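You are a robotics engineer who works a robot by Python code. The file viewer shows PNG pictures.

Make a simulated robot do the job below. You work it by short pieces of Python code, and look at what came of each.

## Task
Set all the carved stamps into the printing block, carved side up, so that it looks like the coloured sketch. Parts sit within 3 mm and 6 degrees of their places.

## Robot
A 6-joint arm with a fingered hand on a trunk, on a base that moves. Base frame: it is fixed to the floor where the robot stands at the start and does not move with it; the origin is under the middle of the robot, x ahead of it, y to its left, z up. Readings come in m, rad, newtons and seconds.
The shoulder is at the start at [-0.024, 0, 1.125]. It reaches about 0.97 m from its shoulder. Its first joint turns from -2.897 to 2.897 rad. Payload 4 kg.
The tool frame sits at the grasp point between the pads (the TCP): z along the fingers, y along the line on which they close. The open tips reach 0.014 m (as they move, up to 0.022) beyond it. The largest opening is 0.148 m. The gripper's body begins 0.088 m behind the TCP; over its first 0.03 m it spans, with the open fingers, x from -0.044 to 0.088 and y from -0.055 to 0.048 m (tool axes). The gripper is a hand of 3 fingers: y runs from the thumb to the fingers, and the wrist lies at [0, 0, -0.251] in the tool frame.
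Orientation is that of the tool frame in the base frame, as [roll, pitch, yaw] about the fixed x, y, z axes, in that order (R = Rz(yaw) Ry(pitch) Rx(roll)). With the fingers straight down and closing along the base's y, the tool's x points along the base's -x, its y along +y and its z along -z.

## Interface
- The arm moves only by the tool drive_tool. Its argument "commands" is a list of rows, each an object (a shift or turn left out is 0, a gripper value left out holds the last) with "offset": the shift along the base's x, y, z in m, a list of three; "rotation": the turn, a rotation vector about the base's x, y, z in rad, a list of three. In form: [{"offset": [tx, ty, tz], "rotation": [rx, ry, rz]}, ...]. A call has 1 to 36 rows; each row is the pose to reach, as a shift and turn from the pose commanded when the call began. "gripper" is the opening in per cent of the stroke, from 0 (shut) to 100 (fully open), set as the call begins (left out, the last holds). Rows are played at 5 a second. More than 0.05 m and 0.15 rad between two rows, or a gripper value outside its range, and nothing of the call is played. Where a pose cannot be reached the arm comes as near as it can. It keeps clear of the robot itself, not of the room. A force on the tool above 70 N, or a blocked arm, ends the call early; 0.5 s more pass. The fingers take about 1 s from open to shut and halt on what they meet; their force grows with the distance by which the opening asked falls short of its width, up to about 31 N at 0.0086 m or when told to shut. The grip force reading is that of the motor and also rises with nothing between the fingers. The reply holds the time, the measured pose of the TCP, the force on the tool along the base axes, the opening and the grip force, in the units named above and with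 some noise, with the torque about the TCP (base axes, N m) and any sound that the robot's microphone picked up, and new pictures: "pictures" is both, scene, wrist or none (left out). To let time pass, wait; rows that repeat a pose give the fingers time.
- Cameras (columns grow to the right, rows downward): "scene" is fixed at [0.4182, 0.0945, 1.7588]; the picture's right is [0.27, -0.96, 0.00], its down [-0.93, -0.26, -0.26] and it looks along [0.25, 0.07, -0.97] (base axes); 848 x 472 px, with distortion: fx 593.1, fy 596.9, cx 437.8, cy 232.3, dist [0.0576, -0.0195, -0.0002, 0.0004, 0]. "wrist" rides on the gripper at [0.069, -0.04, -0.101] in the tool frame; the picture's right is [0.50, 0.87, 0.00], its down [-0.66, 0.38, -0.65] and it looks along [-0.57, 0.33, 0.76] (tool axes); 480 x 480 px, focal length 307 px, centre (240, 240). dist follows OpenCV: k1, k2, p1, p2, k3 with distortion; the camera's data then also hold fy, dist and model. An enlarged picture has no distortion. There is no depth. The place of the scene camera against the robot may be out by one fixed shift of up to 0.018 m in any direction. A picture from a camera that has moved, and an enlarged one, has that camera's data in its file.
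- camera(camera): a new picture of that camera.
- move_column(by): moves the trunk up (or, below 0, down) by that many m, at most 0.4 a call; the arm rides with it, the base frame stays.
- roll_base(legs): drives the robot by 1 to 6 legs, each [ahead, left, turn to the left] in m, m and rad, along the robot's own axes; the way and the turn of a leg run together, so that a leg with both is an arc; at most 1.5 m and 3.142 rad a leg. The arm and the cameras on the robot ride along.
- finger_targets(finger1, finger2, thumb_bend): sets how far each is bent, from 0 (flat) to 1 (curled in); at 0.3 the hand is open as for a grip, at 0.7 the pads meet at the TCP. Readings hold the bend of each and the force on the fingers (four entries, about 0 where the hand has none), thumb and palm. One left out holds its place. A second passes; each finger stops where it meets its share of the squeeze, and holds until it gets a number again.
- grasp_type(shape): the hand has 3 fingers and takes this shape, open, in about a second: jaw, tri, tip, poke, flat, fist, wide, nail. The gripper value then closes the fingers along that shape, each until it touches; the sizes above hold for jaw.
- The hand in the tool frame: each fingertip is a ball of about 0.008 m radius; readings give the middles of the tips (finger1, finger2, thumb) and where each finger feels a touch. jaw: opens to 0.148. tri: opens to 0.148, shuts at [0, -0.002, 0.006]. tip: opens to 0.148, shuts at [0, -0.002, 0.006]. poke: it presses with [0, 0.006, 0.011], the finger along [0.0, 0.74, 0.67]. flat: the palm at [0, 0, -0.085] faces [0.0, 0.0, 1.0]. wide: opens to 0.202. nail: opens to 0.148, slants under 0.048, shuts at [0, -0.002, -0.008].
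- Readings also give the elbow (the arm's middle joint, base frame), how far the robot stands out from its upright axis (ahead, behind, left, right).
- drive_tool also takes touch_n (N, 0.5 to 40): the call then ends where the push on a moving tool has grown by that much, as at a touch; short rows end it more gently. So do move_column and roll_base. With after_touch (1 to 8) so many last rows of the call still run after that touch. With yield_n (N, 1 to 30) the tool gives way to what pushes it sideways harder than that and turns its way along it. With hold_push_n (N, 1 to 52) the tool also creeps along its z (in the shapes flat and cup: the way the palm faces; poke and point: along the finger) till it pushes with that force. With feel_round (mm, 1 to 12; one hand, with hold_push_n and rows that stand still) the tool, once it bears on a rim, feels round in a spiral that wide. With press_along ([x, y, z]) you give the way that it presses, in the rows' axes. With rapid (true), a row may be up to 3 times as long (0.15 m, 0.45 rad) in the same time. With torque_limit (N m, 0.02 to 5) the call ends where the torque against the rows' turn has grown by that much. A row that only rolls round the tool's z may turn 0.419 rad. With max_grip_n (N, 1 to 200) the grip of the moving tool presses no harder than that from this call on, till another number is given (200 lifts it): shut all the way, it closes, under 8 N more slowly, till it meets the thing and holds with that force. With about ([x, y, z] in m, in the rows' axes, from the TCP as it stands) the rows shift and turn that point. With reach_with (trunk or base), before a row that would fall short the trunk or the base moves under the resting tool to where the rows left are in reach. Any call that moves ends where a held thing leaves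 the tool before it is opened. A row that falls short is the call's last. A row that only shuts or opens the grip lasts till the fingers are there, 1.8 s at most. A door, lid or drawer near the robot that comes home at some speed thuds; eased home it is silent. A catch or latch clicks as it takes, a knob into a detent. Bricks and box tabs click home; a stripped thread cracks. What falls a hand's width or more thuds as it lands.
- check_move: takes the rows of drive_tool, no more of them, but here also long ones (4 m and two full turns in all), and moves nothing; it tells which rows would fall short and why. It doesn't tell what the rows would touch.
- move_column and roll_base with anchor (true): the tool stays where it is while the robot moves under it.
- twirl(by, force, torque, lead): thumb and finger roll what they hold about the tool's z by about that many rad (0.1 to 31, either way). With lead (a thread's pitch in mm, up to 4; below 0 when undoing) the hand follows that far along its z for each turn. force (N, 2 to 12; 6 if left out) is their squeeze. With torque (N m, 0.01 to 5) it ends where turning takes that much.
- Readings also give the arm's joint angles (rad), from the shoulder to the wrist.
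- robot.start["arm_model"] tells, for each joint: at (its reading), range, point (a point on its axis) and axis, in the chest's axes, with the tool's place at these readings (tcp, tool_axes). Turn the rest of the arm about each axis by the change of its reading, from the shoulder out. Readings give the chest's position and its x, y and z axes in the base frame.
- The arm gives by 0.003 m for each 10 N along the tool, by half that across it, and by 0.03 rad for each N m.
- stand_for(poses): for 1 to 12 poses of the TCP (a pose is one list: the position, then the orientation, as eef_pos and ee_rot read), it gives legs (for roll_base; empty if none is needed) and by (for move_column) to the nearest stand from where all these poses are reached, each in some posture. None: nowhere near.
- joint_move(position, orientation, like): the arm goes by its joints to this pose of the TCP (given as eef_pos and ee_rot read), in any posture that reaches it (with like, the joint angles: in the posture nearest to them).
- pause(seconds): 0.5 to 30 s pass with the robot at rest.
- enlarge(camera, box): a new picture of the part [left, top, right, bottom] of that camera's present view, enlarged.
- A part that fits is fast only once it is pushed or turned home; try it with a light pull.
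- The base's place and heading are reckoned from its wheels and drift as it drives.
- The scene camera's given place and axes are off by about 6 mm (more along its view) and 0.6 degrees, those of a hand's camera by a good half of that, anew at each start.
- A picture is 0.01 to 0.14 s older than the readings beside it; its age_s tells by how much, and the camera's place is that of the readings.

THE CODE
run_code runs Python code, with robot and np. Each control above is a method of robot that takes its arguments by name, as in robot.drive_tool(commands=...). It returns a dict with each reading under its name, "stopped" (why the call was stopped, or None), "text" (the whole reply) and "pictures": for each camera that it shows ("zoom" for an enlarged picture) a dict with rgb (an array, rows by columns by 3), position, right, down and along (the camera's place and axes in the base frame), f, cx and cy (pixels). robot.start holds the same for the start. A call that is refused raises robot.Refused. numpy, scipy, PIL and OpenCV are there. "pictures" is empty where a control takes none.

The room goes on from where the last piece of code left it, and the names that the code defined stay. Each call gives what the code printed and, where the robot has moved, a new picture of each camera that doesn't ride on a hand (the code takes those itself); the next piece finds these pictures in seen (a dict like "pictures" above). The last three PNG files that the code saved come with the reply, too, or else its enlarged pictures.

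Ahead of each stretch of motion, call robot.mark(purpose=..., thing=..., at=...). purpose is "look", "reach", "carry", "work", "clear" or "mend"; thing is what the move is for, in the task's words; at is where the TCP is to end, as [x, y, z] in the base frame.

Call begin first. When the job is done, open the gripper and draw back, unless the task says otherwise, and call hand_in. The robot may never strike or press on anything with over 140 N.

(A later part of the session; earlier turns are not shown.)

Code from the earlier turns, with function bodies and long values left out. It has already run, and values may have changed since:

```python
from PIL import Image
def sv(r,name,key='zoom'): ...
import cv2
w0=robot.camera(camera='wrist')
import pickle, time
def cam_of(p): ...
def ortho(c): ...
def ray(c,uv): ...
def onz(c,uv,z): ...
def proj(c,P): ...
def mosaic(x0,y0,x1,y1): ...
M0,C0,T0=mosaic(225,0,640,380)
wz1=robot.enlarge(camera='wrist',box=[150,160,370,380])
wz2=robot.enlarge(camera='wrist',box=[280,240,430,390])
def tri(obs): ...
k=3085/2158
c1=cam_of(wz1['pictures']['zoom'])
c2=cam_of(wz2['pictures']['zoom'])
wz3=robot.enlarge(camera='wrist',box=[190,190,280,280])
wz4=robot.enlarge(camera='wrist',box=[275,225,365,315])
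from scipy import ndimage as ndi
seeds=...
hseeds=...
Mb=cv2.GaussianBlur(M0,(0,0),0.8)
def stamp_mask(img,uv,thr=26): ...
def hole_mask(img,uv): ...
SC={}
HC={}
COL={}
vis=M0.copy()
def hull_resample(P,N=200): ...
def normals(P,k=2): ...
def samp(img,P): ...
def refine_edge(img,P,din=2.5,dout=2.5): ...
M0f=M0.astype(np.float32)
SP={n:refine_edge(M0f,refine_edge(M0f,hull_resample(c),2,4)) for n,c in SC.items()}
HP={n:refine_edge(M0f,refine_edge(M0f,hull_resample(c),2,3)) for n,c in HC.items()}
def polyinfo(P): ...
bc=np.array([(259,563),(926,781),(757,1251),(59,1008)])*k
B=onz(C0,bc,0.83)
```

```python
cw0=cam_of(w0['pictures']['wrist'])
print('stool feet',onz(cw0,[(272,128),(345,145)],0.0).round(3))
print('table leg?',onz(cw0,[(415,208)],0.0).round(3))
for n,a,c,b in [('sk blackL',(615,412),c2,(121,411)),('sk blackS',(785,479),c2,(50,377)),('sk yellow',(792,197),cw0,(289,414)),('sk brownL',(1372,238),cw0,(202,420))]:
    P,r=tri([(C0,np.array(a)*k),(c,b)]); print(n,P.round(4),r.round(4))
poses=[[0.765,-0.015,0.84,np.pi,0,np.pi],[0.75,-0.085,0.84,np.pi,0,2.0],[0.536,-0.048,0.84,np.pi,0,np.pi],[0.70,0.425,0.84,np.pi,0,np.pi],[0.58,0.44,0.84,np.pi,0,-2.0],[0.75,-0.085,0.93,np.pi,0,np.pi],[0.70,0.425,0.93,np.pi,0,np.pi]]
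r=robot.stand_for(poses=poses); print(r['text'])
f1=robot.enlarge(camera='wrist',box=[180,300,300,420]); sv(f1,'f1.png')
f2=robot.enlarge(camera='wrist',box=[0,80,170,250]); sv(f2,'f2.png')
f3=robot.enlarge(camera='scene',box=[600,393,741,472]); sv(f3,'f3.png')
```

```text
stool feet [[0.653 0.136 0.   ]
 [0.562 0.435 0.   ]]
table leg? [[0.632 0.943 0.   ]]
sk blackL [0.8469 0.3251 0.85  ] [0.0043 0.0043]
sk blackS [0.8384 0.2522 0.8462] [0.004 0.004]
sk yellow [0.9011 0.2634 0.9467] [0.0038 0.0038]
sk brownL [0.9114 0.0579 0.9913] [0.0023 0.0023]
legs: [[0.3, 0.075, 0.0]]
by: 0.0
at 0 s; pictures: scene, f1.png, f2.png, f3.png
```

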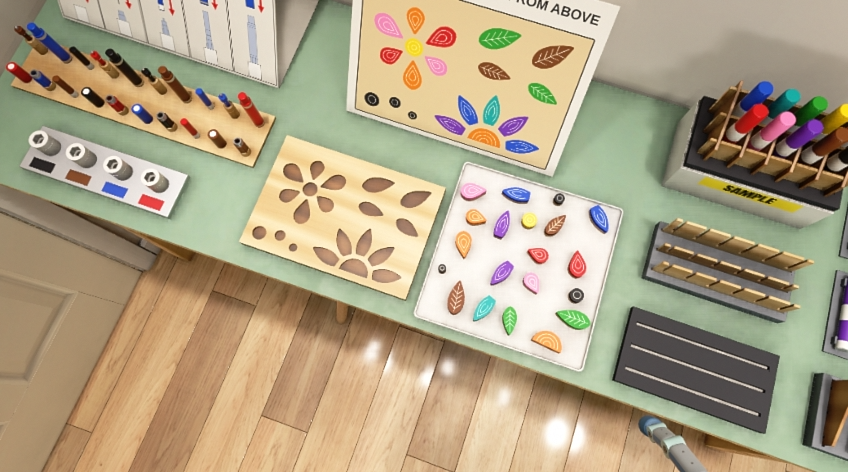

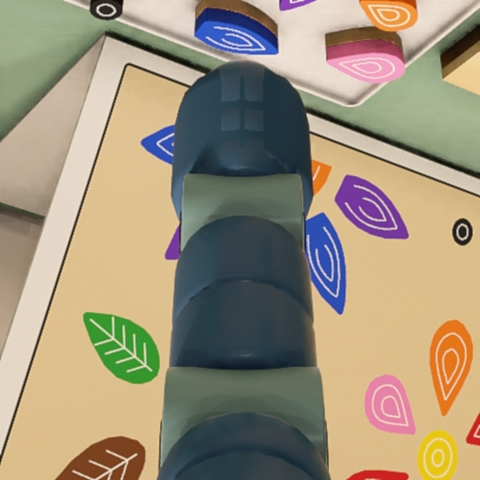

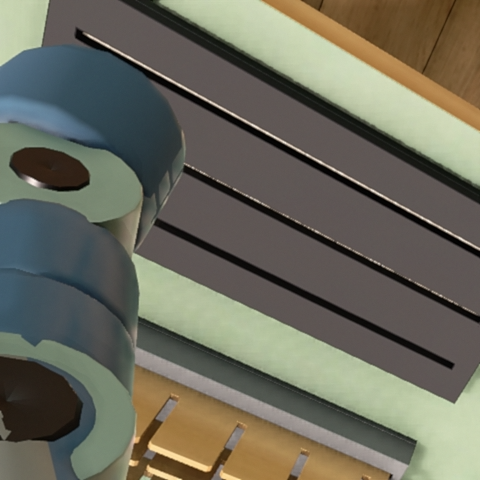

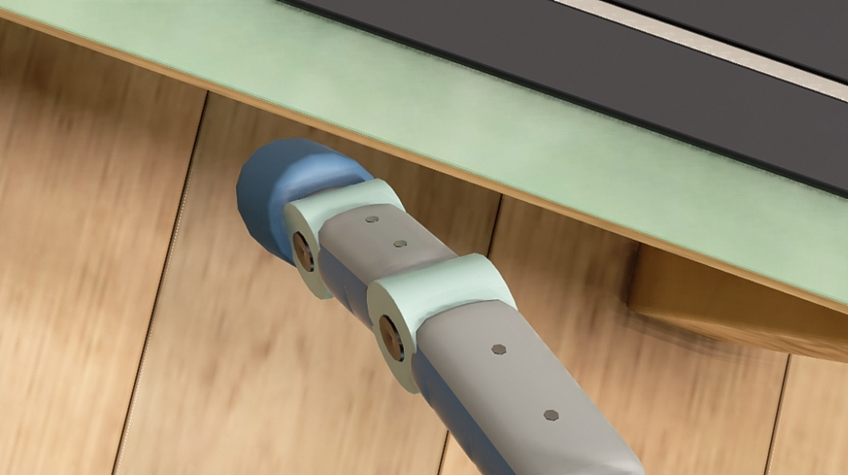

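```python
from scipy.spatial.transform import Rotation as Rot
from scipy.optimize import least_squares
AM=robot.start['arm_model']
def fk(q,chest,axes):
    p=np.array(AM['tcp']); R=np.array(AM['tool_axes']).T
    for i in range(6,-1,-1):
        a=np.array(AM['axis'][i]); 
        if not a.any(): continue
        Ri=Rot.from_rotvec(a/np.linalg.norm(a)*(q[i]-AM['at'][i])).as_matrix(); o=np.array(AM['point'][i])
        p=o+Ri@(p-o); R=Ri@R
    A=np.array(axes).T
    return np.array(chest)+A@p, A@R
def Rtool(psi):  # psi: heading of the tool's x axis in the base frame, fingers straight down
    return np.array([[np.cos(psi),np.sin(psi),0],[np.sin(psi),-np.cos(psi),0],[0,0,-1.]])
def ik(P,psi,chest,axes,q0=None):
    q0=np.array(AM['at'] if q0 is None else q0); idx=[0,1,3,4,5,6]
    def f(x):
        q=q0.copy(); q[idx]=x; p,R=fk(q,chest,axes)
        return np.r_[p-P,0.3*Rot.from_matrix(R@Rtool(psi).T).as_rotvec()]
    s=least_squares(f,q0[idx]); q=q0.copy(); q[idx]=s.x; return q,np.linalg.norm(s.fun)
S=robot.start
ch=np.array(S['chest position']); ax=S['chest axes']
print(fk(S['joint angles'],ch,ax))
for sh in [(0.17,0.15),(0.2,0.15),(0.22,0.12)]:
    print(sh)
    for P in [[0.765,-0.015,0.84],[0.75,-0.085,0.84],[0.536,-0.048,0.84],[0.71,0.425,0.84],[0.57,0.44,0.84],[0.56,0.1,0.84],[0.75,-0.085,0.92]]:
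        q,e=ik(np.array(P),np.pi,ch+np.r_[sh,0],ax); 
        off=np.array(P)-np.r_[sh,0]-np.array(S['eef_pos'])
        r=robot.check_move(commands=[{'offset':list(off)}])
        print(P,q.round(2),round(e,4),r['text'][:150].replace('\n',' | '))
print(onz(cw0,[(335,210),(300,205),(358,225)],0.45).round(3))
```

```text
(array([ 0.38529725, -0.16394148,  1.11190946]), array([[-0.99997925,  0.00107804,  0.00133837],
       [ 0.00108968,  0.99999868, -0.00122354],
       [-0.00133971, -0.00122119, -0.9999791 ]]))
(0.17, 0.15)
[0.765, -0.015, 0.84] [ 0.26  0.94  0.    1.17  0.04  0.91 -1.86] 0.0 every row is in reach | fingertips at the last pose, as now bent (base frame): [[0.524, -0.125, 0.833], [0.666, -0.125, 0.834], [0.595, -0.248, 0.834]]
[0.75, -0.085, 0.84] [ 0.37  0.96  0.    1.12  0.06  0.93 -1.98] 0.0 every row is in reach | fingertips at the last pose, as now bent (base frame): [[0.509, -0.195, 0.833], [0.651, -0.195, 0.834], [0.58, -0.318, 0.834]]
[0.536, -0.048, 0.84] [ 0.47  0.57  0.    2.05  0.15  0.41 -2.17] 0.0 every row is in reach | fingertips at the last pose, as now bent (base frame): [[0.295, -0.158, 0.833], [0.437, -0.158, 0.834], [0.366, -0.281, 0.834]]
[0.71, 0.425, 0.84] [-0.45  0.91  0.    1.25 -0.08  0.86 -1.07] 0.0 every row is in reach | fingertips at the last pose, as now bent (base frame): [[0.469, 0.315, 0.833], [0.611, 0.315, 0.834], [0.54, 0.192, 0.834]]
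[0.57, 0.44, 0.84] [-0.6   0.69  0.    1.77 -0.14  0.58 -0.86] 0.0 every row is in reach | fingertips at the last pose, as now bent (base frame): [[0.329, 0.33, 0.833], [0.471, 0.33, 0.834], [0.4, 0.207, 0.834]]
[0.56, 0.1, 0.84] [ 0.12  0.52  0.    2.12  0.05  0.37 -1.73] 0.0 every row is in reach | fingertips at the last pose, as now bent (base frame): [[0.319, -0.01, 0.833], [0.461, -0.01, 0.834], [0.39, -0.133, 0.834]]
[0.75, -0.085, 0.92] [ 0.38  0.84  0.    1.12  0.06  1.06 -1.97] 0.0 every row is in reach | fingertips at the last pose, as now bent (base frame): [[0.509, -0.195, 0.913], [0.651, -0.195, 0.914], [0.58, -0.318, 0.914]]
(0.2, 0.15)
[0.765, -0.015, 0.84] [ 0.27  0.86  0.    1.33  0.05  0.82 -1.88] 0.0 every row is in reach | fingertips at the last pose, as now bent (base frame): [[0.494, -0.125, 0.833], [0.636, -0.125, 0.834], [0.565, -0.248, 0.834]]
[0.75, -0.085, 0.84] [ 0.39  0.89  0.    1.29  0.07  0.84 -2.  ] 0.0 every row is in reach | fingertips at the last pose, as now bent (base frame): [[0.479, -0.195, 0.833], [0.621, -0.195, 0.834], [0.55, -0.318, 0.834]]
[0.536, -0.048, 0.84] [ 0.5   0.53  0.    2.14  0.18  0.36 -2.24] 0.0 every row is in reach | fingertips at the last pose, as now bent (base frame): [[0.265, -0.158, 0.833], [0.407, -0.158, 0.834], [0.336, -0.281, 0.834]]
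[0.71, 0.425, 0.84] [-0.47  0.85  0.    1.39 -0.09  0.79 -1.04] 0.0 every row is in reach | fingertips at the last pose, as now bent (base frame): [[0.439, 0.315, 0.833], [0.581, 0.315, 0.834], [0.51, 0.192, 0.834]]
[0.57, 0.44, 0.84] [-0.63  0.65  0.    1.87 -0.16  0.52 -0.81] 0.0 every row is in reach | fingertips at the last pose, as now bent (base frame): [[0.299, 0.33, 0.833], [0.441, 0.33, 0.834], [0.37, 0.207, 0.834]]
[0.56, 0.1, 0.84] [ 0.13  0.49  0.    2.22  0.06  0.3  -1.76] 0.0 every row is in reach | fingertips at the last pose, as now bent (base frame): [[0.289, -0.01, 0.833], [0.431, -0.01, 0.834], [0.36, -0.133, 0.834]]
[0.75, -0.085, 0.92] [ 0.4   0.76  0.    1.28  0.06  0.97 -2.  ] 0.0 every row is in reach | fingertips at the last pose, as now bent (base frame): [[0.479, -0.195, 0.913], [0.621, -0.195, 0.914], [0.55, -0.318, 0.914]]
(0.22, 0.12)
[0.765, -0.015, 0.84] [ 0.23  0.8   0.    1.46  0.05  0.75 -1.84] 0.0 every row is in reach | fingertips at the last pose, as now bent (base frame): [[0.474, -0.095, 0.833], [0.616, -0.095, 0.834], [0.545, -0.218, 0.834]]
[0.75, -0.085, 0.84] [ 0.36  0.82  0.    1.44  0.07  0.76 -1.97] 0.0 every row is in reach | fingertips at the last pose, as now bent (base frame): [[0.459, -0.165, 0.833], [0.601, -0.165, 0.834], [0.53, -0.288, 0.834]]
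[0.536, -0.048, 0.84] [ 0.46  0.49  0.    2.24  0.2   0.29 -2.22] 0.0 every row is in reach | fingertips at the last pose, as now bent (base frame): [[0.245, -0.128, 0.833], [0.387, -0.128, 0.834], [0.316, -0.251, 0.834]]
[0.71, 0.425, 0.84] [-0.53  0.84  0.    1.41 -0.1   0.78 -0.97] 0.0 every row is in reach | fingertips at the last pose, as now bent (base frame): [[0.419, 0.345, 0.833], [0.561, 0.345, 0.834], [0.49, 0.222, 0.834]]
[0.57, 0.44, 0.84] [-0.7   0.66  0.    1.86 -0.17  0.53 -0.72] 0.0 every row is in reach | fingertips at the last pose, as now bent (base frame): [[0.279, 0.36, 0.833], [0.421, 0.36, 0.834], [0.35, 0.237, 0.834]]
[0.56, 0.1, 0.84] [ 0.06  0.46  0.    2.29  0.03  0.26 -1.66] 0.0 every row is in reach | fingertips at the last pose, as now bent (base frame): [[0.269, 0.02, 0.833], [0.411, 0.02, 0.834], [0.34, -0.103, 0.834]]
[0.75, -0.085, 0.92] [ 0.36  0.69  0.    1.43  0.06  0.9  -1.97] 0.0 every row is in reach | fingertips at the last pose, as now bent (base frame): [[0.459, -0.165, 0.913], [0.601, -0.165, 0.914], [0.53, -0.288, 0.914]]
[[0.64  0.314 0.45 ]
 [0.678 0.211 0.45 ]
 [0.648 0.415 0.45 ]]
at 0 s; pictures: scene
```

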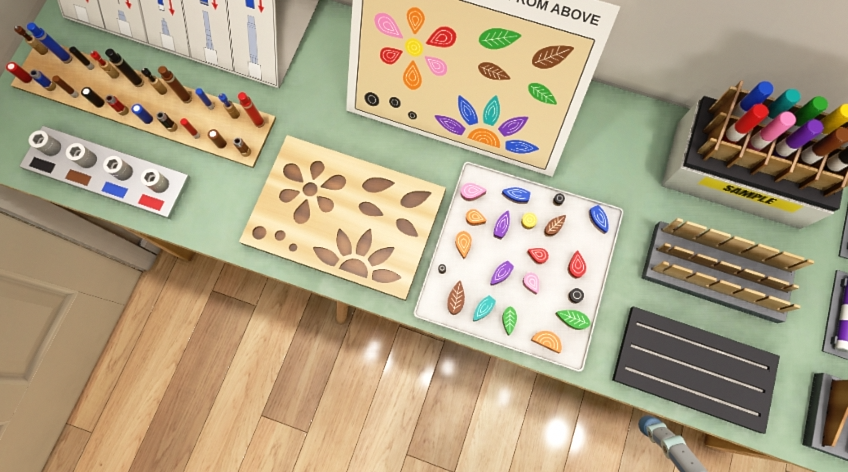

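```python
robot.mark(purpose='reach',thing='the stamps in the tray',at=[0.545,-0.023,1.111])
r=robot.roll_base(legs=[[0.16,0.14,0.0]]); print(r['text'])
ws=[robot.camera(camera='wrist') for i in range(4)]
for w in ws: print(cam_of(w['pictures']['wrist']), w.get('eef_pos'), w.get('ee_rot'))
print(ws[0].keys())
sv(ws[0],'w1.png','wrist')
```

```text
time_s: 2.2
eef_pos: [0.5437, -0.0274, 1.1112]
ee_rot: [-3.141, 0.001, 3.142]
contact_force: [-0.1, -0.7, -0.4]
torque: [-0.03, 0.05, -0.02]
width: 0.1479
finger_force: 0.1
shape: jaw
bend: [0.3, 0.3, 0.3]
finger forces: [0.0, 0.1, 0.0, 0.1, 0.1, 0.0]
fingertips: [[0.0706, 0.0409, 0.0058], [-0.0708, 0.0413, 0.0062], [-0.0002, -0.0827, 0.0057]]
joint angles: [0.414, 0.089, 0.0, 1.827, 0.059, 1.105, -2.007]
elbow: [0.2483, 0.1074, 1.4814]
trunk travel left (down, up): [-0.275, 0.042]
robot x, y, heading: [0.1592, 0.1363, 0.001]
stands out: [0.468, 0.278, 0.347, 0.26]
chest position: [0.104, 0.1358, 1.1295]
chest axes: [[0.9912, -0.0002, -0.1326], [0.0001, 1.0, -0.0003], [0.1326, 0.0003, 0.9912]]
{'position': array([ 0.4756, -0.0664,  1.211 ]), 'right': array([-0.4996,  0.8662, -0.0018]), 'down': array([0.6559, 0.3797, 0.6524]), 'along': array([ 0.5658,  0.3249, -0.7579]), 'f': 307.3, 'cx': 240.0, 'cy': 240.0, 'age_s': 0.103} None None
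{'position': array([ 0.4756, -0.0664,  1.211 ]), 'right': array([-0.4996,  0.8662, -0.0018]), 'down': array([0.6559, 0.3797, 0.6524]), 'along': array([ 0.5658,  0.3249, -0.7579]), 'f': 307.3, 'cx': 240.0, 'cy': 240.0, 'age_s': 0.103} None None
{'position': array([ 0.4756, -0.0664,  1.211 ]), 'right': array([-0.4996,  0.8662, -0.0018]), 'down': array([0.6559, 0.3797, 0.6524]), 'along': array([ 0.5658,  0.3249, -0.7579]), 'f': 307.3, 'cx': 240.0, 'cy': 240.0, 'age_s': 0.103} None None
{'position': array([ 0.4756, -0.0664,  1.211 ]), 'right': array([-0.4996,  0.8662, -0.0018]), 'down': array([0.6559, 0.3797, 0.6524]), 'along': array([ 0.5658,  0.3249, -0.7579]), 'f': 307.3, 'cx': 240.0, 'cy': 240.0, 'age_s': 0.103} None None
dict_keys(['stopped', 'text', 'taken', 'pictures'])
at 2 s; pictures: scene, w1.png
```

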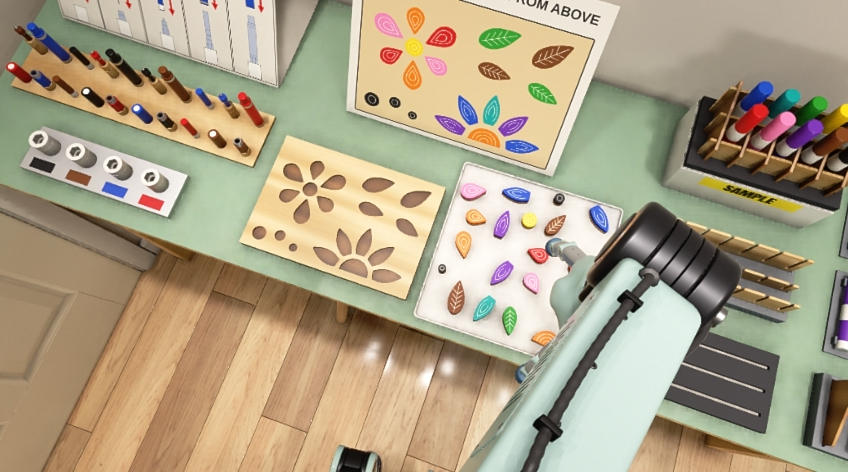

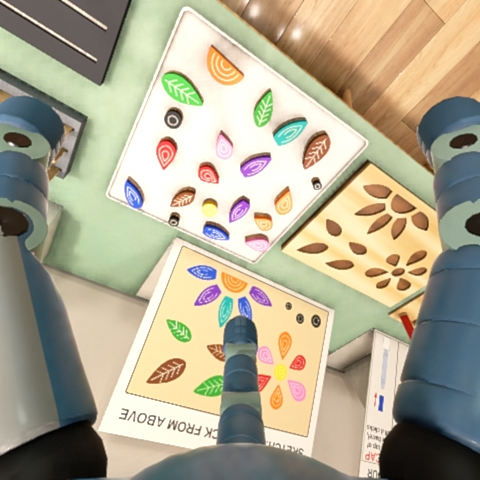

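```python
def wzoom(box):
    p=robot.enlarge(camera='wrist',box=[int(round(b)) for b in box])['pictures']['zoom']; c=cam_of(p); c['img']=p['rgb']; return c
t=time.time()
V1=[wzoom(b) for b in ([140,20,280,160],[230,80,370,220],[110,130,250,270],[220,150,360,290],[300,160,440,300])]
print(time.time()-t)
Image.fromarray(np.vstack([np.hstack([v['img'] for v in V1[:3]]),np.hstack([v['img'] for v in V1[2:]])])).save('v1.png')
for v in V1: print({k:x for k,x in v.items() if k!='img'})
# edge finder: side=+1 -> known colour lies outside the outline (pocket), -1 -> inside (stamp top)
def find_edges(img,P,side,rng,minstep=22):
    H,W=img.shape[:2]; N=normals(P,1)*(-side)   # N points from the known side to the other
    ts=np.arange(-rng-2,rng+2.01,0.5)
    Q=P[:,None,:]+N[:,None,:]*ts[None,:,None]
    ok=(Q[...,0].min(1)>1)&(Q[...,0].max(1)<W-2)&(Q[...,1].min(1)>1)&(Q[...,1].max(1)<H-2)
    v=samp(img,Q)
    return Q,N,ts,v,ok
```

```text
4.323325872421265
{'position': array([ 0.4756, -0.0664,  1.211 ]), 'right': array([-0.4996,  0.8662, -0.0018]), 'down': array([0.6559, 0.3797, 0.6524]), 'along': array([ 0.5658,  0.3249, -0.7579]), 'f': 1053.6, 'cx': 342.9, 'cy': 754.3, 'age_s': 0.103}
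{'position': array([ 0.4756, -0.0664,  1.211 ]), 'right': array([-0.4996,  0.8662, -0.0018]), 'down': array([0.6559, 0.3797, 0.6524]), 'along': array([ 0.5658,  0.3249, -0.7579]), 'f': 1053.6, 'cx': 34.3, 'cy': 548.6, 'age_s': 0.103}
{'position': array([ 0.4756, -0.0664,  1.211 ]), 'right': array([-0.4996,  0.8662, -0.0018]), 'down': array([0.6559, 0.3797, 0.6524]), 'along': array([ 0.5658,  0.3249, -0.7579]), 'f': 1053.6, 'cx': 445.7, 'cy': 377.1, 'age_s': 0.103}
{'position': array([ 0.4756, -0.0664,  1.211 ]), 'right': array([-0.4996,  0.8662, -0.0018]), 'down': array([0.6559, 0.3797, 0.6524]), 'along': array([ 0.5658,  0.3249, -0.7579]), 'f': 1053.6, 'cx': 68.6, 'cy': 308.6, 'age_s': 0.103}
{'position': array([ 0.4756, -0.0664,  1.211 ]), 'right': array([-0.4996,  0.8662, -0.0018]), 'down': array([0.6559, 0.3797, 0.6524]), 'along': array([ 0.5658,  0.3249, -0.7579]), 'f': 1053.6, 'cx': -205.7, 'cy': 274.3, 'age_s': 0.103}
at 2 s; pictures: v1.png
```

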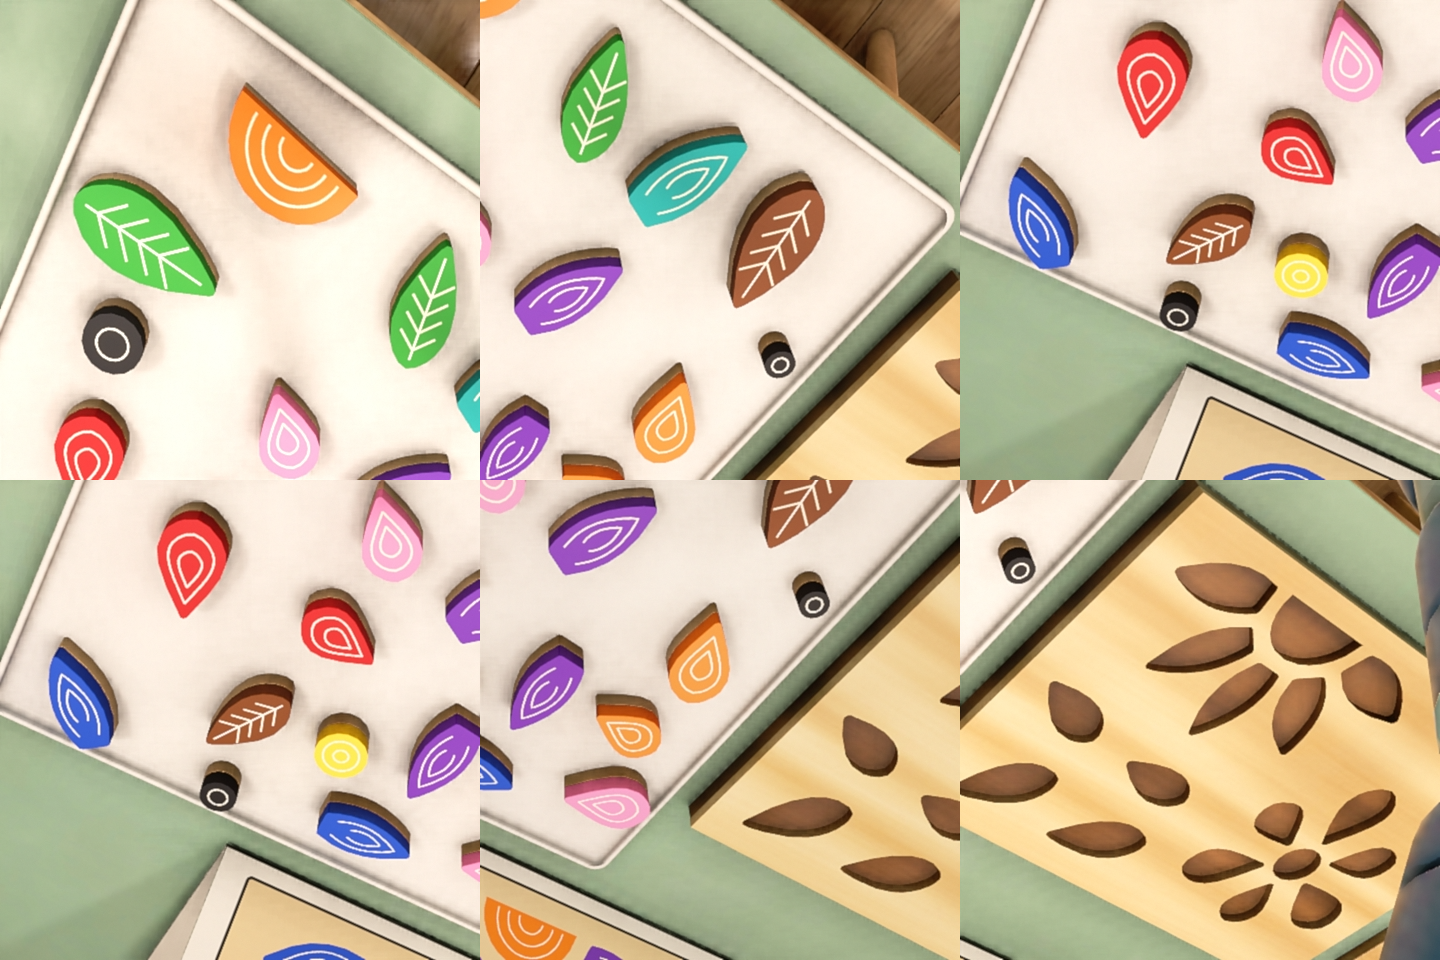

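```python
def adj(c,dp,dr,local=False):
    R=ortho(c)
    if local: dp=np.array(dp)@R; dr=np.array(dr)@R
    R2=R@Rot.from_rotvec(dr).as_matrix().T
    d=dict(c); d.update(position=c['position']+dp,right=R2[0],down=R2[1],along=R2[2]); return d
def fimg(v):
    if 'fi' not in v: v['fi']=cv2.GaussianBlur(v['img'].astype(np.float32),(0,0),0.6)
    return v['fi']
def measure(v,P,kind,rng,col=None):
    """P: predicted outline (px, closed). kind 'S' stamp top (colour inside), 'H' pocket rim (wood outside)."""
    img=fimg(v); H,W=img.shape[:2]; N=normals(P,1)
    if kind=='H': N=-N
    ts=np.arange(-rng-4,rng+4.01,0.5)
    Q=P[:,None,:]+N[:,None,:]*ts[None,:,None]
    ok=(Q[...,0].min(1)>1)&(Q[...,0].max(1)<W-2)&(Q[...,1].min(1)>1)&(Q[...,1].max(1)<H-2)
    if ok.sum()<5: return None
    val=samp(img,Q)
    if kind=='S':
        if col is None:
            c=P.mean(0); I=np.vstack([c+(P[ok]-c)*f for f in (0.55,0.65,0.75,0.85)])
            I=I[(I[:,0]>0)&(I[:,0]<W-1)&(I[:,1]>0)&(I[:,1]<H-1)]
            col=np.median(samp(img,I),0)
        known=np.linalg.norm(val-col,axis=2)<(14 if col.max()<110 else 24)
    else:
        r_,g_,b_=val[...,0],val[...,1],val[...,2]
        wood=(r_>g_)&(g_>b_+15)&(g_>0.74*r_)&(r_>120)
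        if (wood&ok[:,None]).sum()<10: return None
        gm=np.percentile(g_[wood&ok[:,None]],70)
        known=wood&(g_>0.8*gm)
    kf=known.astype(float); n=len(ts); best=np.zeros(len(P),int); sc=np.full(len(P),-9.)
    for j in range(6,n-7):
        s=kf[:,j-5:j+1].mean(1)-kf[:,j+1:min(n,j+15)].mean(1)-0.004*abs(ts[j])
        u=s>sc; sc[u]=s[u]; best[u]=j
    ok&=sc>0.75
    ar=np.arange(len(P)); idx=np.clip(best[:,None]+np.arange(-3,7)[None,:],0,n-1); seg=val[ar[:,None],idx]
    a=seg[:,0]; b=seg[:,-1]; d=b-a; dn=(d*d).sum(1); ok&=dn>15**2
    f=np.clip(np.einsum('ntc,nc->nt',seg-a[:,None],d)/np.maximum(dn,1)[:,None],0,1)
    t=ts[best]-1.5+0.5*((1-f).sum(1)-0.5)
    return P+N*t[:,None],N,ok,b
SUB=slice(0,None,4)
G={'cs':np.zeros(6),'mt':np.zeros(6),'zs':0.84,'zb':0.83}
def scam(G,c=None): return adj(C0 if c is None else c,G['cs'][:3],G['cs'][3:])
def model(G):
    c=scam(G); m={('S',n):onz(c,SP[n][SUB],G['zs']) for n in SP}; m.update({('H',n):onz(c,HP[n][SUB],G['zb']) for n in HP}); return m
def wcam(v,G,e=np.zeros(6)): return adj(v,G['mt'][:3]+e[:3],G['mt'][3:]+e[3:],local=True)
# coarse start from hand-picked points
pts=[(0,(112,345),(1477,1231),'zs'),(1,(299,365),(910,1117),'zs'),(2,(340,275),(1279,915),'zs'),(2,(217,316),(1405,826),'zs'),(4,(337,383),(355,789),'zb'),(3,(212,343),(926,781),'zb'),(4,(243,12),(757,1251),'zb')]
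def unpack(x): return {'cs':x[:6],'mt':x[6:12],'zs':x[12],'zb':x[13]}
def pack(G): return np.r_[G['cs'],G['mt'],G['zs'],G['zb']]
PRI=np.r_[[0.012]*3,[0.01]*3,[0.003]*3,[0.006]*3]
def f0(x):
    g=unpack(x); r=[]
    for i,uv,s,z in pts: r+=list((proj(wcam(V1[i],g),onz(scam(g),np.array(s)*k,g[z]))[0]-uv)/1.0)
    return np.r_[r,x[:12]/PRI]
s=least_squares(f0,pack(G),x_scale=0.01); G=unpack(s.x); print(G,s.fun.round(1))
def collect(views,G,e,keys,rng,mod=None):
    mod=mod or model(G); obs=[]
    for vi,v in enumerate(views):
        c=wcam(v,G,e)
        for key in keys:
            P=proj(c,mod[key]); m=measure(v,P,key[0],rng)
            if m is None or m[2].sum()<6: continue
            obs.append((vi,key,m[2],m[0][m[2]],m[1][m[2]]))
    return obs
def bundle(sets,G,rngs=(8,4,2.5),verbose=True):
    for rng in rngs:
        obs=[collect(S_['views'],G,S_['e'],S_['keys'],rng) for S_ in sets]
        def f(x,split=False):
            g=unpack(x[:14]); mod=model(g); r=[]; pr=[x[:12]/PRI]
            for i,S_ in enumerate(sets):
                e=x[14+6*i:20+6*i]; cs=[wcam(v,g,e) for v in S_['views']]
                rr=np.concatenate([np.sum((proj(cs[vi],mod[key][ok])-E)*N,1) for vi,key,ok,E,N in obs[i]]); r.append(rr)
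                pr.append(e/np.r_[[0.0005]*3,[0.002]*3])
            if split: return r
            r=np.concatenate(r)/0.5
            r=np.sign(r)*np.sqrt(np.log1p(r*r))*0.3
            return np.r_[r,np.concatenate(pr)]
        x0=np.r_[pack(G),np.concatenate([S_['e'] for S_ in sets])]
        s=least_squares(f,x0,x_scale=0.001,max_nfev=25); G=unpack(s.x[:14])
        for i,S_ in enumerate(sets): S_['e']=s.x[14+6*i:20+6*i]
        if verbose: print(rng,[(len(r),round(float(np.median(abs(r))),2)) for r in f(s.x,True)])
    sd=np.sqrt(np.diag(np.linalg.inv(s.jac.T@s.jac)))
    if verbose: print('G',(pack(G)*1000).round(1),'\nsd',(sd[:14]*1000).round(1),'\ne',[(S_['e']*1000).round(1) for S_ in sets])
    return G
ALL=list(model(G).keys())
SETS=[{'views':V1,'e':np.zeros(6),'keys':ALL}]
G=bundle(SETS,G)
def overlay(views,G,e,keys,extra=None,mod=None):
    mod=mod or model(G); out=[]
    for v in views:
        im=v['img'].copy(); c=wcam(v,G,e)
        for P in [mod[key] for key in keys]+(extra or []):
            if ((P-c['position'])@c['along']).min()<0.03: continue
            cv2.polylines(im,[(proj(c,P)*16).astype(np.int32)],True,(0,255,255),1,cv2.LINE_AA,4)
        out.append(im)
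    return out
o=overlay(V1,G,SETS[0]['e'],ALL); Image.fromarray(np.vstack([np.hstack(o[:3]),np.hstack(o[2:])])).save('v1.png')
```

```text
{'cs': array([ 0.01391517,  0.0083524 , -0.00151049, -0.00285187, -0.00632446,
        0.00394069]), 'mt': array([-1.77919337e-05, -7.07049366e-04, -7.33186188e-04, -7.92784881e-03,
       -2.08702193e-03, -8.02945703e-04]), 'zs': np.float64(0.8258195755751547), 'zb': np.float64(0.8225469348467658)} [-0.6 -0.6  0.5  0.2  0.8  0.3  1.  -0.7 -0.2 -0.5 -1.   2.5 -0.6 -0.7
  1.2  0.7 -0.1 -0.3 -0.6  0.4 -0.  -0.2 -0.2 -1.3 -0.3 -0.1]
8 [(2284, 0.25)]
4 [(2402, 0.25)]
2.5 [(2384, 0.25)]
G [ 8.200e+00  3.700e+00 -4.000e-01  4.200e+00 -9.200e+00  2.600e+00
  1.000e-01 -4.000e-01 -4.000e-01 -1.900e+00  1.400e+00  1.900e+00
  8.230e+02  8.196e+02] 
sd [ 4.1  5.4 11.5  4.1  3.4  5.3  2.9  3.   3.   2.5  3.8  4.2  9.6  9.6] 
e [array([ 0. , -0. , -0. , -0.2,  0.2,  0.2])]
at 2 s; pictures: v1.png
```

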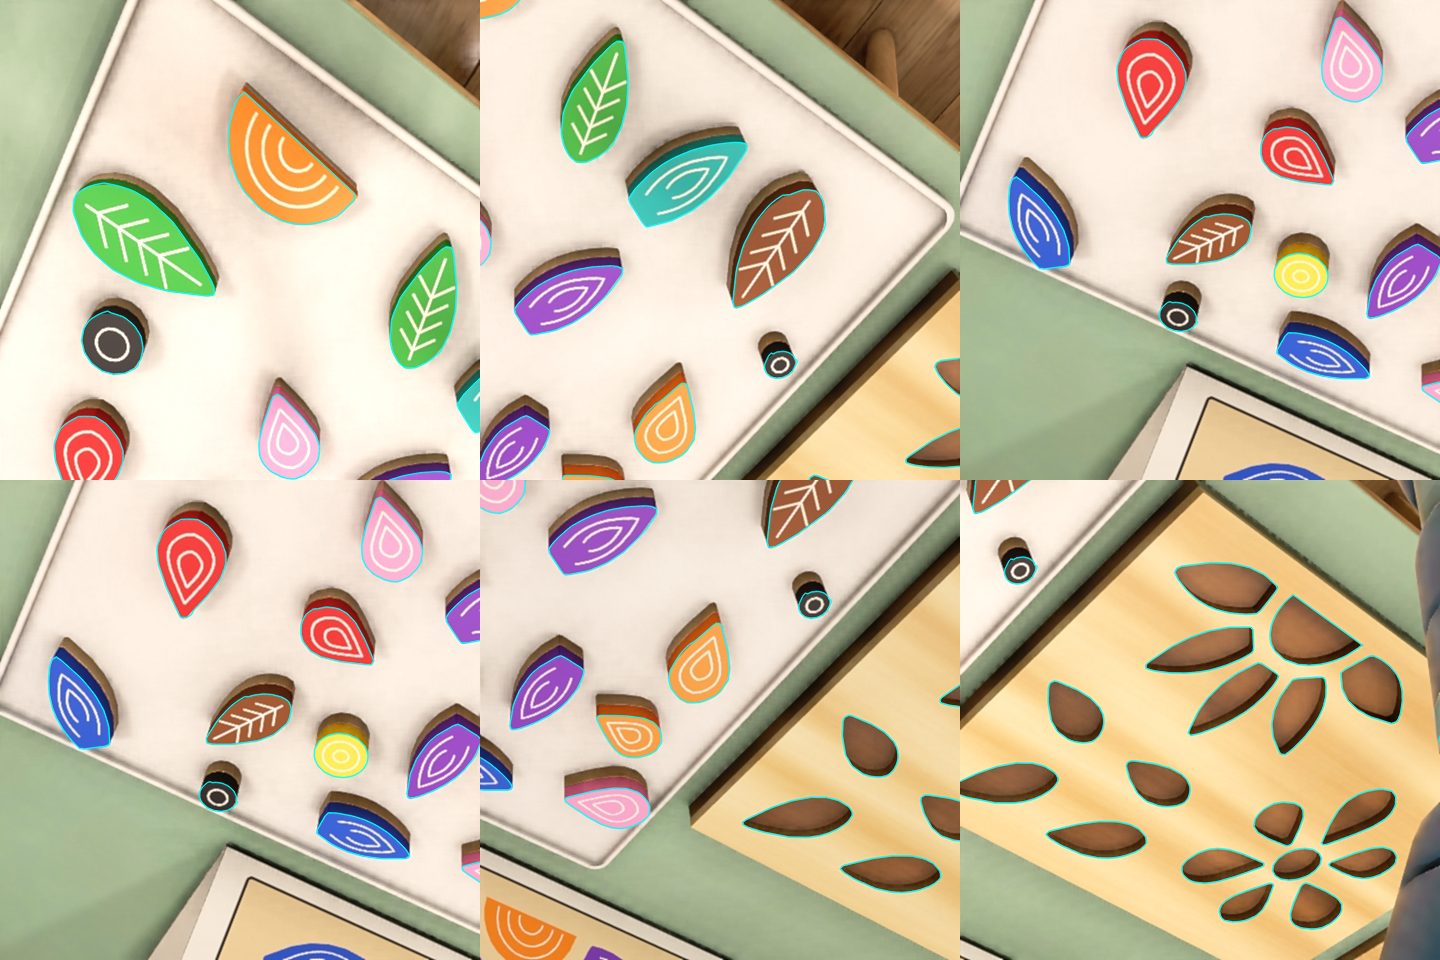

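```python
def depth_profile(views,G,e,kind,zs):
    mod=model(G); out=[]
    for v in views:
        c=wcam(v,G,e); img=fimg(v)
        for key,P in mod.items():
            if key[0]!=kind: continue
            N=normals(P[:,:2],1); tc=c['position'][:2]-P[:,:2]; dist=np.linalg.norm(tc,axis=1); face=np.sum(N*tc,1)/dist
            sel=(face>0.85 if kind=='S' else face<-0.85)&(dist>0.2)
            for p in P[sel]:
                Q=np.c_[np.tile(p[:2],(len(zs),1)),p[2]+zs]; uv=proj(c,Q)
                if uv.min()<2 or uv.max()>477: continue
                out.append(samp(img,uv))
    return np.array(out)
zz=np.arange(0.002,-0.0241,-0.0005)
for kind in 'SH':
    pr=depth_profile(V1,G,SETS[0]['e'],kind,zz); g=np.linalg.norm(np.diff(pr,axis=1),axis=2)
    print(kind,pr.shape); print([(round(z*1000-0.25,2),round(float(x),1)) for z,x in zip(zz,np.median(g,0))])
mod=model(G)
for key,P in mod.items():
    c,th,A,e=polyinfo(onz(scam(G),(SP if key[0]=='S' else HP)[key[1]],P[0,2])[:,:2]*1000); print(key,c.round(1),round(np.degrees(th),1),'L %.2f W %.2f'%(e[1]-e[0],e[3]-e[2]))
a=wzoom([290,160,345,215]); b=wzoom([185,170,245,230]); c_=wzoom([345,180,425,260])
Image.fromarray(np.hstack([a['img'],b['img'],c_['img']])).save('v1.png')
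```

```text
S (120, 53, 3)
[(np.float64(1.75), 2.0), (np.float64(1.25), 8.2), (np.float64(0.75), 18.4), (np.float64(0.25), 28.9), (np.float64(-0.25), 28.9), (np.float64(-0.75), 19.0), (np.float64(-1.25), 8.9), (np.float64(-1.75), 3.4), (np.float64(-2.25), 1.8), (np.float64(-2.75), 1.5), (np.float64(-3.25), 1.5), (np.float64(-3.75), 1.5), (np.float64(-4.25), 1.5), (np.float64(-4.75), 1.6), (np.float64(-5.25), 2.2), (np.float64(-5.75), 3.3), (np.float64(-6.25), 4.9), (np.float64(-6.75), 7.1), (np.float64(-7.25), 13.1), (np.float64(-7.75), 24.8), (np.float64(-8.25), 26.6), (np.float64(-8.75), 15.9), (np.float64(-9.25), 10.0), (np.float64(-9.75), 8.3), (np.float64(-10.25), 8.1), (np.float64(-10.75), 4.6), (np.float64(-11.25), 3.2), (np.float64(-11.75), 2.6), (np.float64(-12.25), 2.7), (np.float64(-12.75), 2.8), (np.float64(-13.25), 2.9), (np.float64(-13.75), 3.1), (np.float64(-14.25), 3.4), (np.float64(-14.75), 3.4), (np.float64(-15.25), 4.1), (np.float64(-15.75), 17.6), (np.float64(-16.25), 40.6), (np.float64(-16.75), 57.6), (np.float64(-17.25), 54.3), (np.float64(-17.75), 31.7), (np.float64(-18.25), 15.1), (np.float64(-18.75), 5.1), (np.float64(-19.25), 2.5), (np.float64(-19.75), 3.1), (np.float64(-20.25), 4.3), (np.float64(-20.75), 4.4), (np.float64(-21.25), 3.9), (np.float64(-21.75), 3.3), (np.float64(-22.25), 2.7), (np.float64(-22.75), 2.4), (np.float64(-23.25), 2.1), (np.float64(-23.75), 1.9)]
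H (175, 53, 3)
[(np.float64(1.75), 2.5), (np.float64(1.25), 4.4), (np.float64(0.75), 29.1), (np.float64(0.25), 68.9), (np.float64(-0.25), 82.2), (np.float64(-0.75), 60.8), (np.float64(-1.25), 23.0), (np.float64(-1.75), 6.1), (np.float64(-2.25), 3.0), (np.float64(-2.75), 3.6), (np.float64(-3.25), 4.0), (np.float64(-3.75), 3.9), (np.float64(-4.25), 1.7), (np.float64(-4.75), 6.9), (np.float64(-5.25), 21.0), (np.float64(-5.75), 25.9), (np.float64(-6.25), 17.5), (np.float64(-6.75), 7.6), (np.float64(-7.25), 3.3), (np.float64(-7.75), 2.9), (np.float64(-8.25), 3.7), (np.float64(-8.75), 4.1), (np.float64(-9.25), 4.0), (np.float64(-9.75), 3.4), (np.float64(-10.25), 3.0), (np.float64(-10.75), 2.5), (np.float64(-11.25), 2.2), (np.float64(-11.75), 2.0), (np.float64(-12.25), 1.6), (np.float64(-12.75), 1.5), (np.float64(-13.25), 1.3), (np.float64(-13.75), 1.2), (np.float64(-14.25), 1.1), (np.float64(-14.75), 1.0), (np.float64(-15.25), 0.9), (np.float64(-15.75), 1.0), (np.float64(-16.25), 1.1), (np.float64(-16.75), 1.0), (np.float64(-17.25), 0.9), (np.float64(-17.75), 0.9), (np.float64(-18.25), 1.0), (np.float64(-18.75), 1.0), (np.float64(-19.25), 1.0), (np.float64(-19.75), 0.9), (np.float64(-20.25), 0.9), (np.float64(-20.75), 0.9), (np.float64(-21.25), 0.9), (np.float64(-21.75), 0.9), (np.float64(-22.25), 0.9), (np.float64(-22.75), 1.0), (np.float64(-23.25), 1.0), (np.float64(-23.75), 1.0)]
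('S', 'pinkL') [760.3 134.3] -72.7 L 43.22 W 26.73
('S', 'blue1') [775.1  59.4] 92.4 L 46.36 W 21.84
('S', 'blackM') [786.1  -9.1] 74.7 L 17.18 W 17.03
('S', 'blue2') [771.5 -79.9] -141.3 L 46.43 W 21.81
('S', 'orangeS') [717.8 117.8] -93.8 L 34.68 W 23.69
('S', 'purple1') [716.6  71. ] -7.0 L 46.53 W 21.94
('S', 'yellow') [736.8  30.1] -164.6 L 24.10 W 24.13
('S', 'brownS') [739.6 -12.5] -31.7 L 44.03 W 22.28
('S', 'orangeL') [670.8 124.5] -161.8 L 43.16 W 26.79
('S', 'redS') [684.3   1.6] 80.2 L 34.63 W 23.65
('S', 'redL') [683.9 -61.7] 13.9 L 43.23 W 26.72
('S', 'blackS') [620.4 146.9] -78.8 L 13.00 W 13.08
('S', 'purple2') [639.8  52.2] 150.9 L 46.50 W 21.76
('S', 'pinkS') [637.8   2.6] -139.6 L 34.70 W 23.66
('S', 'blackL') [636.2 -70.4] -133.6 L 22.41 W 22.12
('S', 'brownL') [579.1 112. ] 3.7 L 54.06 W 26.74
('S', 'teal') [577.2  65.7] 154.1 L 46.31 W 21.82
('S', 'greenS') [570.6  22.6] -167.6 L 43.92 W 21.70
('S', 'greenL') [599.1 -75. ] 84.5 L 54.12 W 26.70
('S', 'half') [555.6 -42.8] -99.7 L 47.46 W 23.80
('H', 'pinkL') [710.2 432.6] -118.1 L 44.06 W 27.44
('H', 'orangeS') [727.1 396.5] -178.4 L 35.52 W 24.56
('H', 'redL') [712.1 359.5] 121.8 L 44.21 W 27.56
('H', 'pinkS') [672.4 363. ] 61.4 L 35.63 W 24.61
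('H', 'orangeL') [647.9 394.5] 1.7 L 44.33 W 27.48
('H', 'redS') [670.7 427.1] -58.1 L 35.63 W 24.60
('H', 'yellow') [690.1 395.5] -57.7 L 25.11 W 25.02
('H', 'greenL') [728.3 290.4] -68.6 L 54.79 W 27.52
('H', 'brownL') [721.6 222.8] -53.6 L 54.90 W 27.67
('H', 'brownS') [683.8 288.8] -98.3 L 44.88 W 22.63
('H', 'greenS') [670.3 221.9] -113.2 L 44.86 W 22.59
('H', 'blackL') [597. 451.] -40.6 L 23.05 W 23.07
('H', 'blackM') [601.9 416.9] -34.1 L 18.05 W 18.01
('H', 'blackS') [588.3 389.9] -43.4 L 13.99 W 13.91
('H', 'P1') [589.5 333.2] 72.7 L 47.20 W 22.72
('H', 'P2') [616.9 313. ] 34.3 L 47.21 W 22.70
('H', 'P3') [626.  280.2] -3.7 L 47.27 W 22.68
('H', 'P4') [613.1 248.8] -41.6 L 47.38 W 22.65
('H', 'P5') [583.4 232. ] -79.5 L 47.44 W 22.71
('H', 'half') [583.9 282.7] 86.5 L 48.57 W 24.72
at 2 s; pictures: v1.png
```

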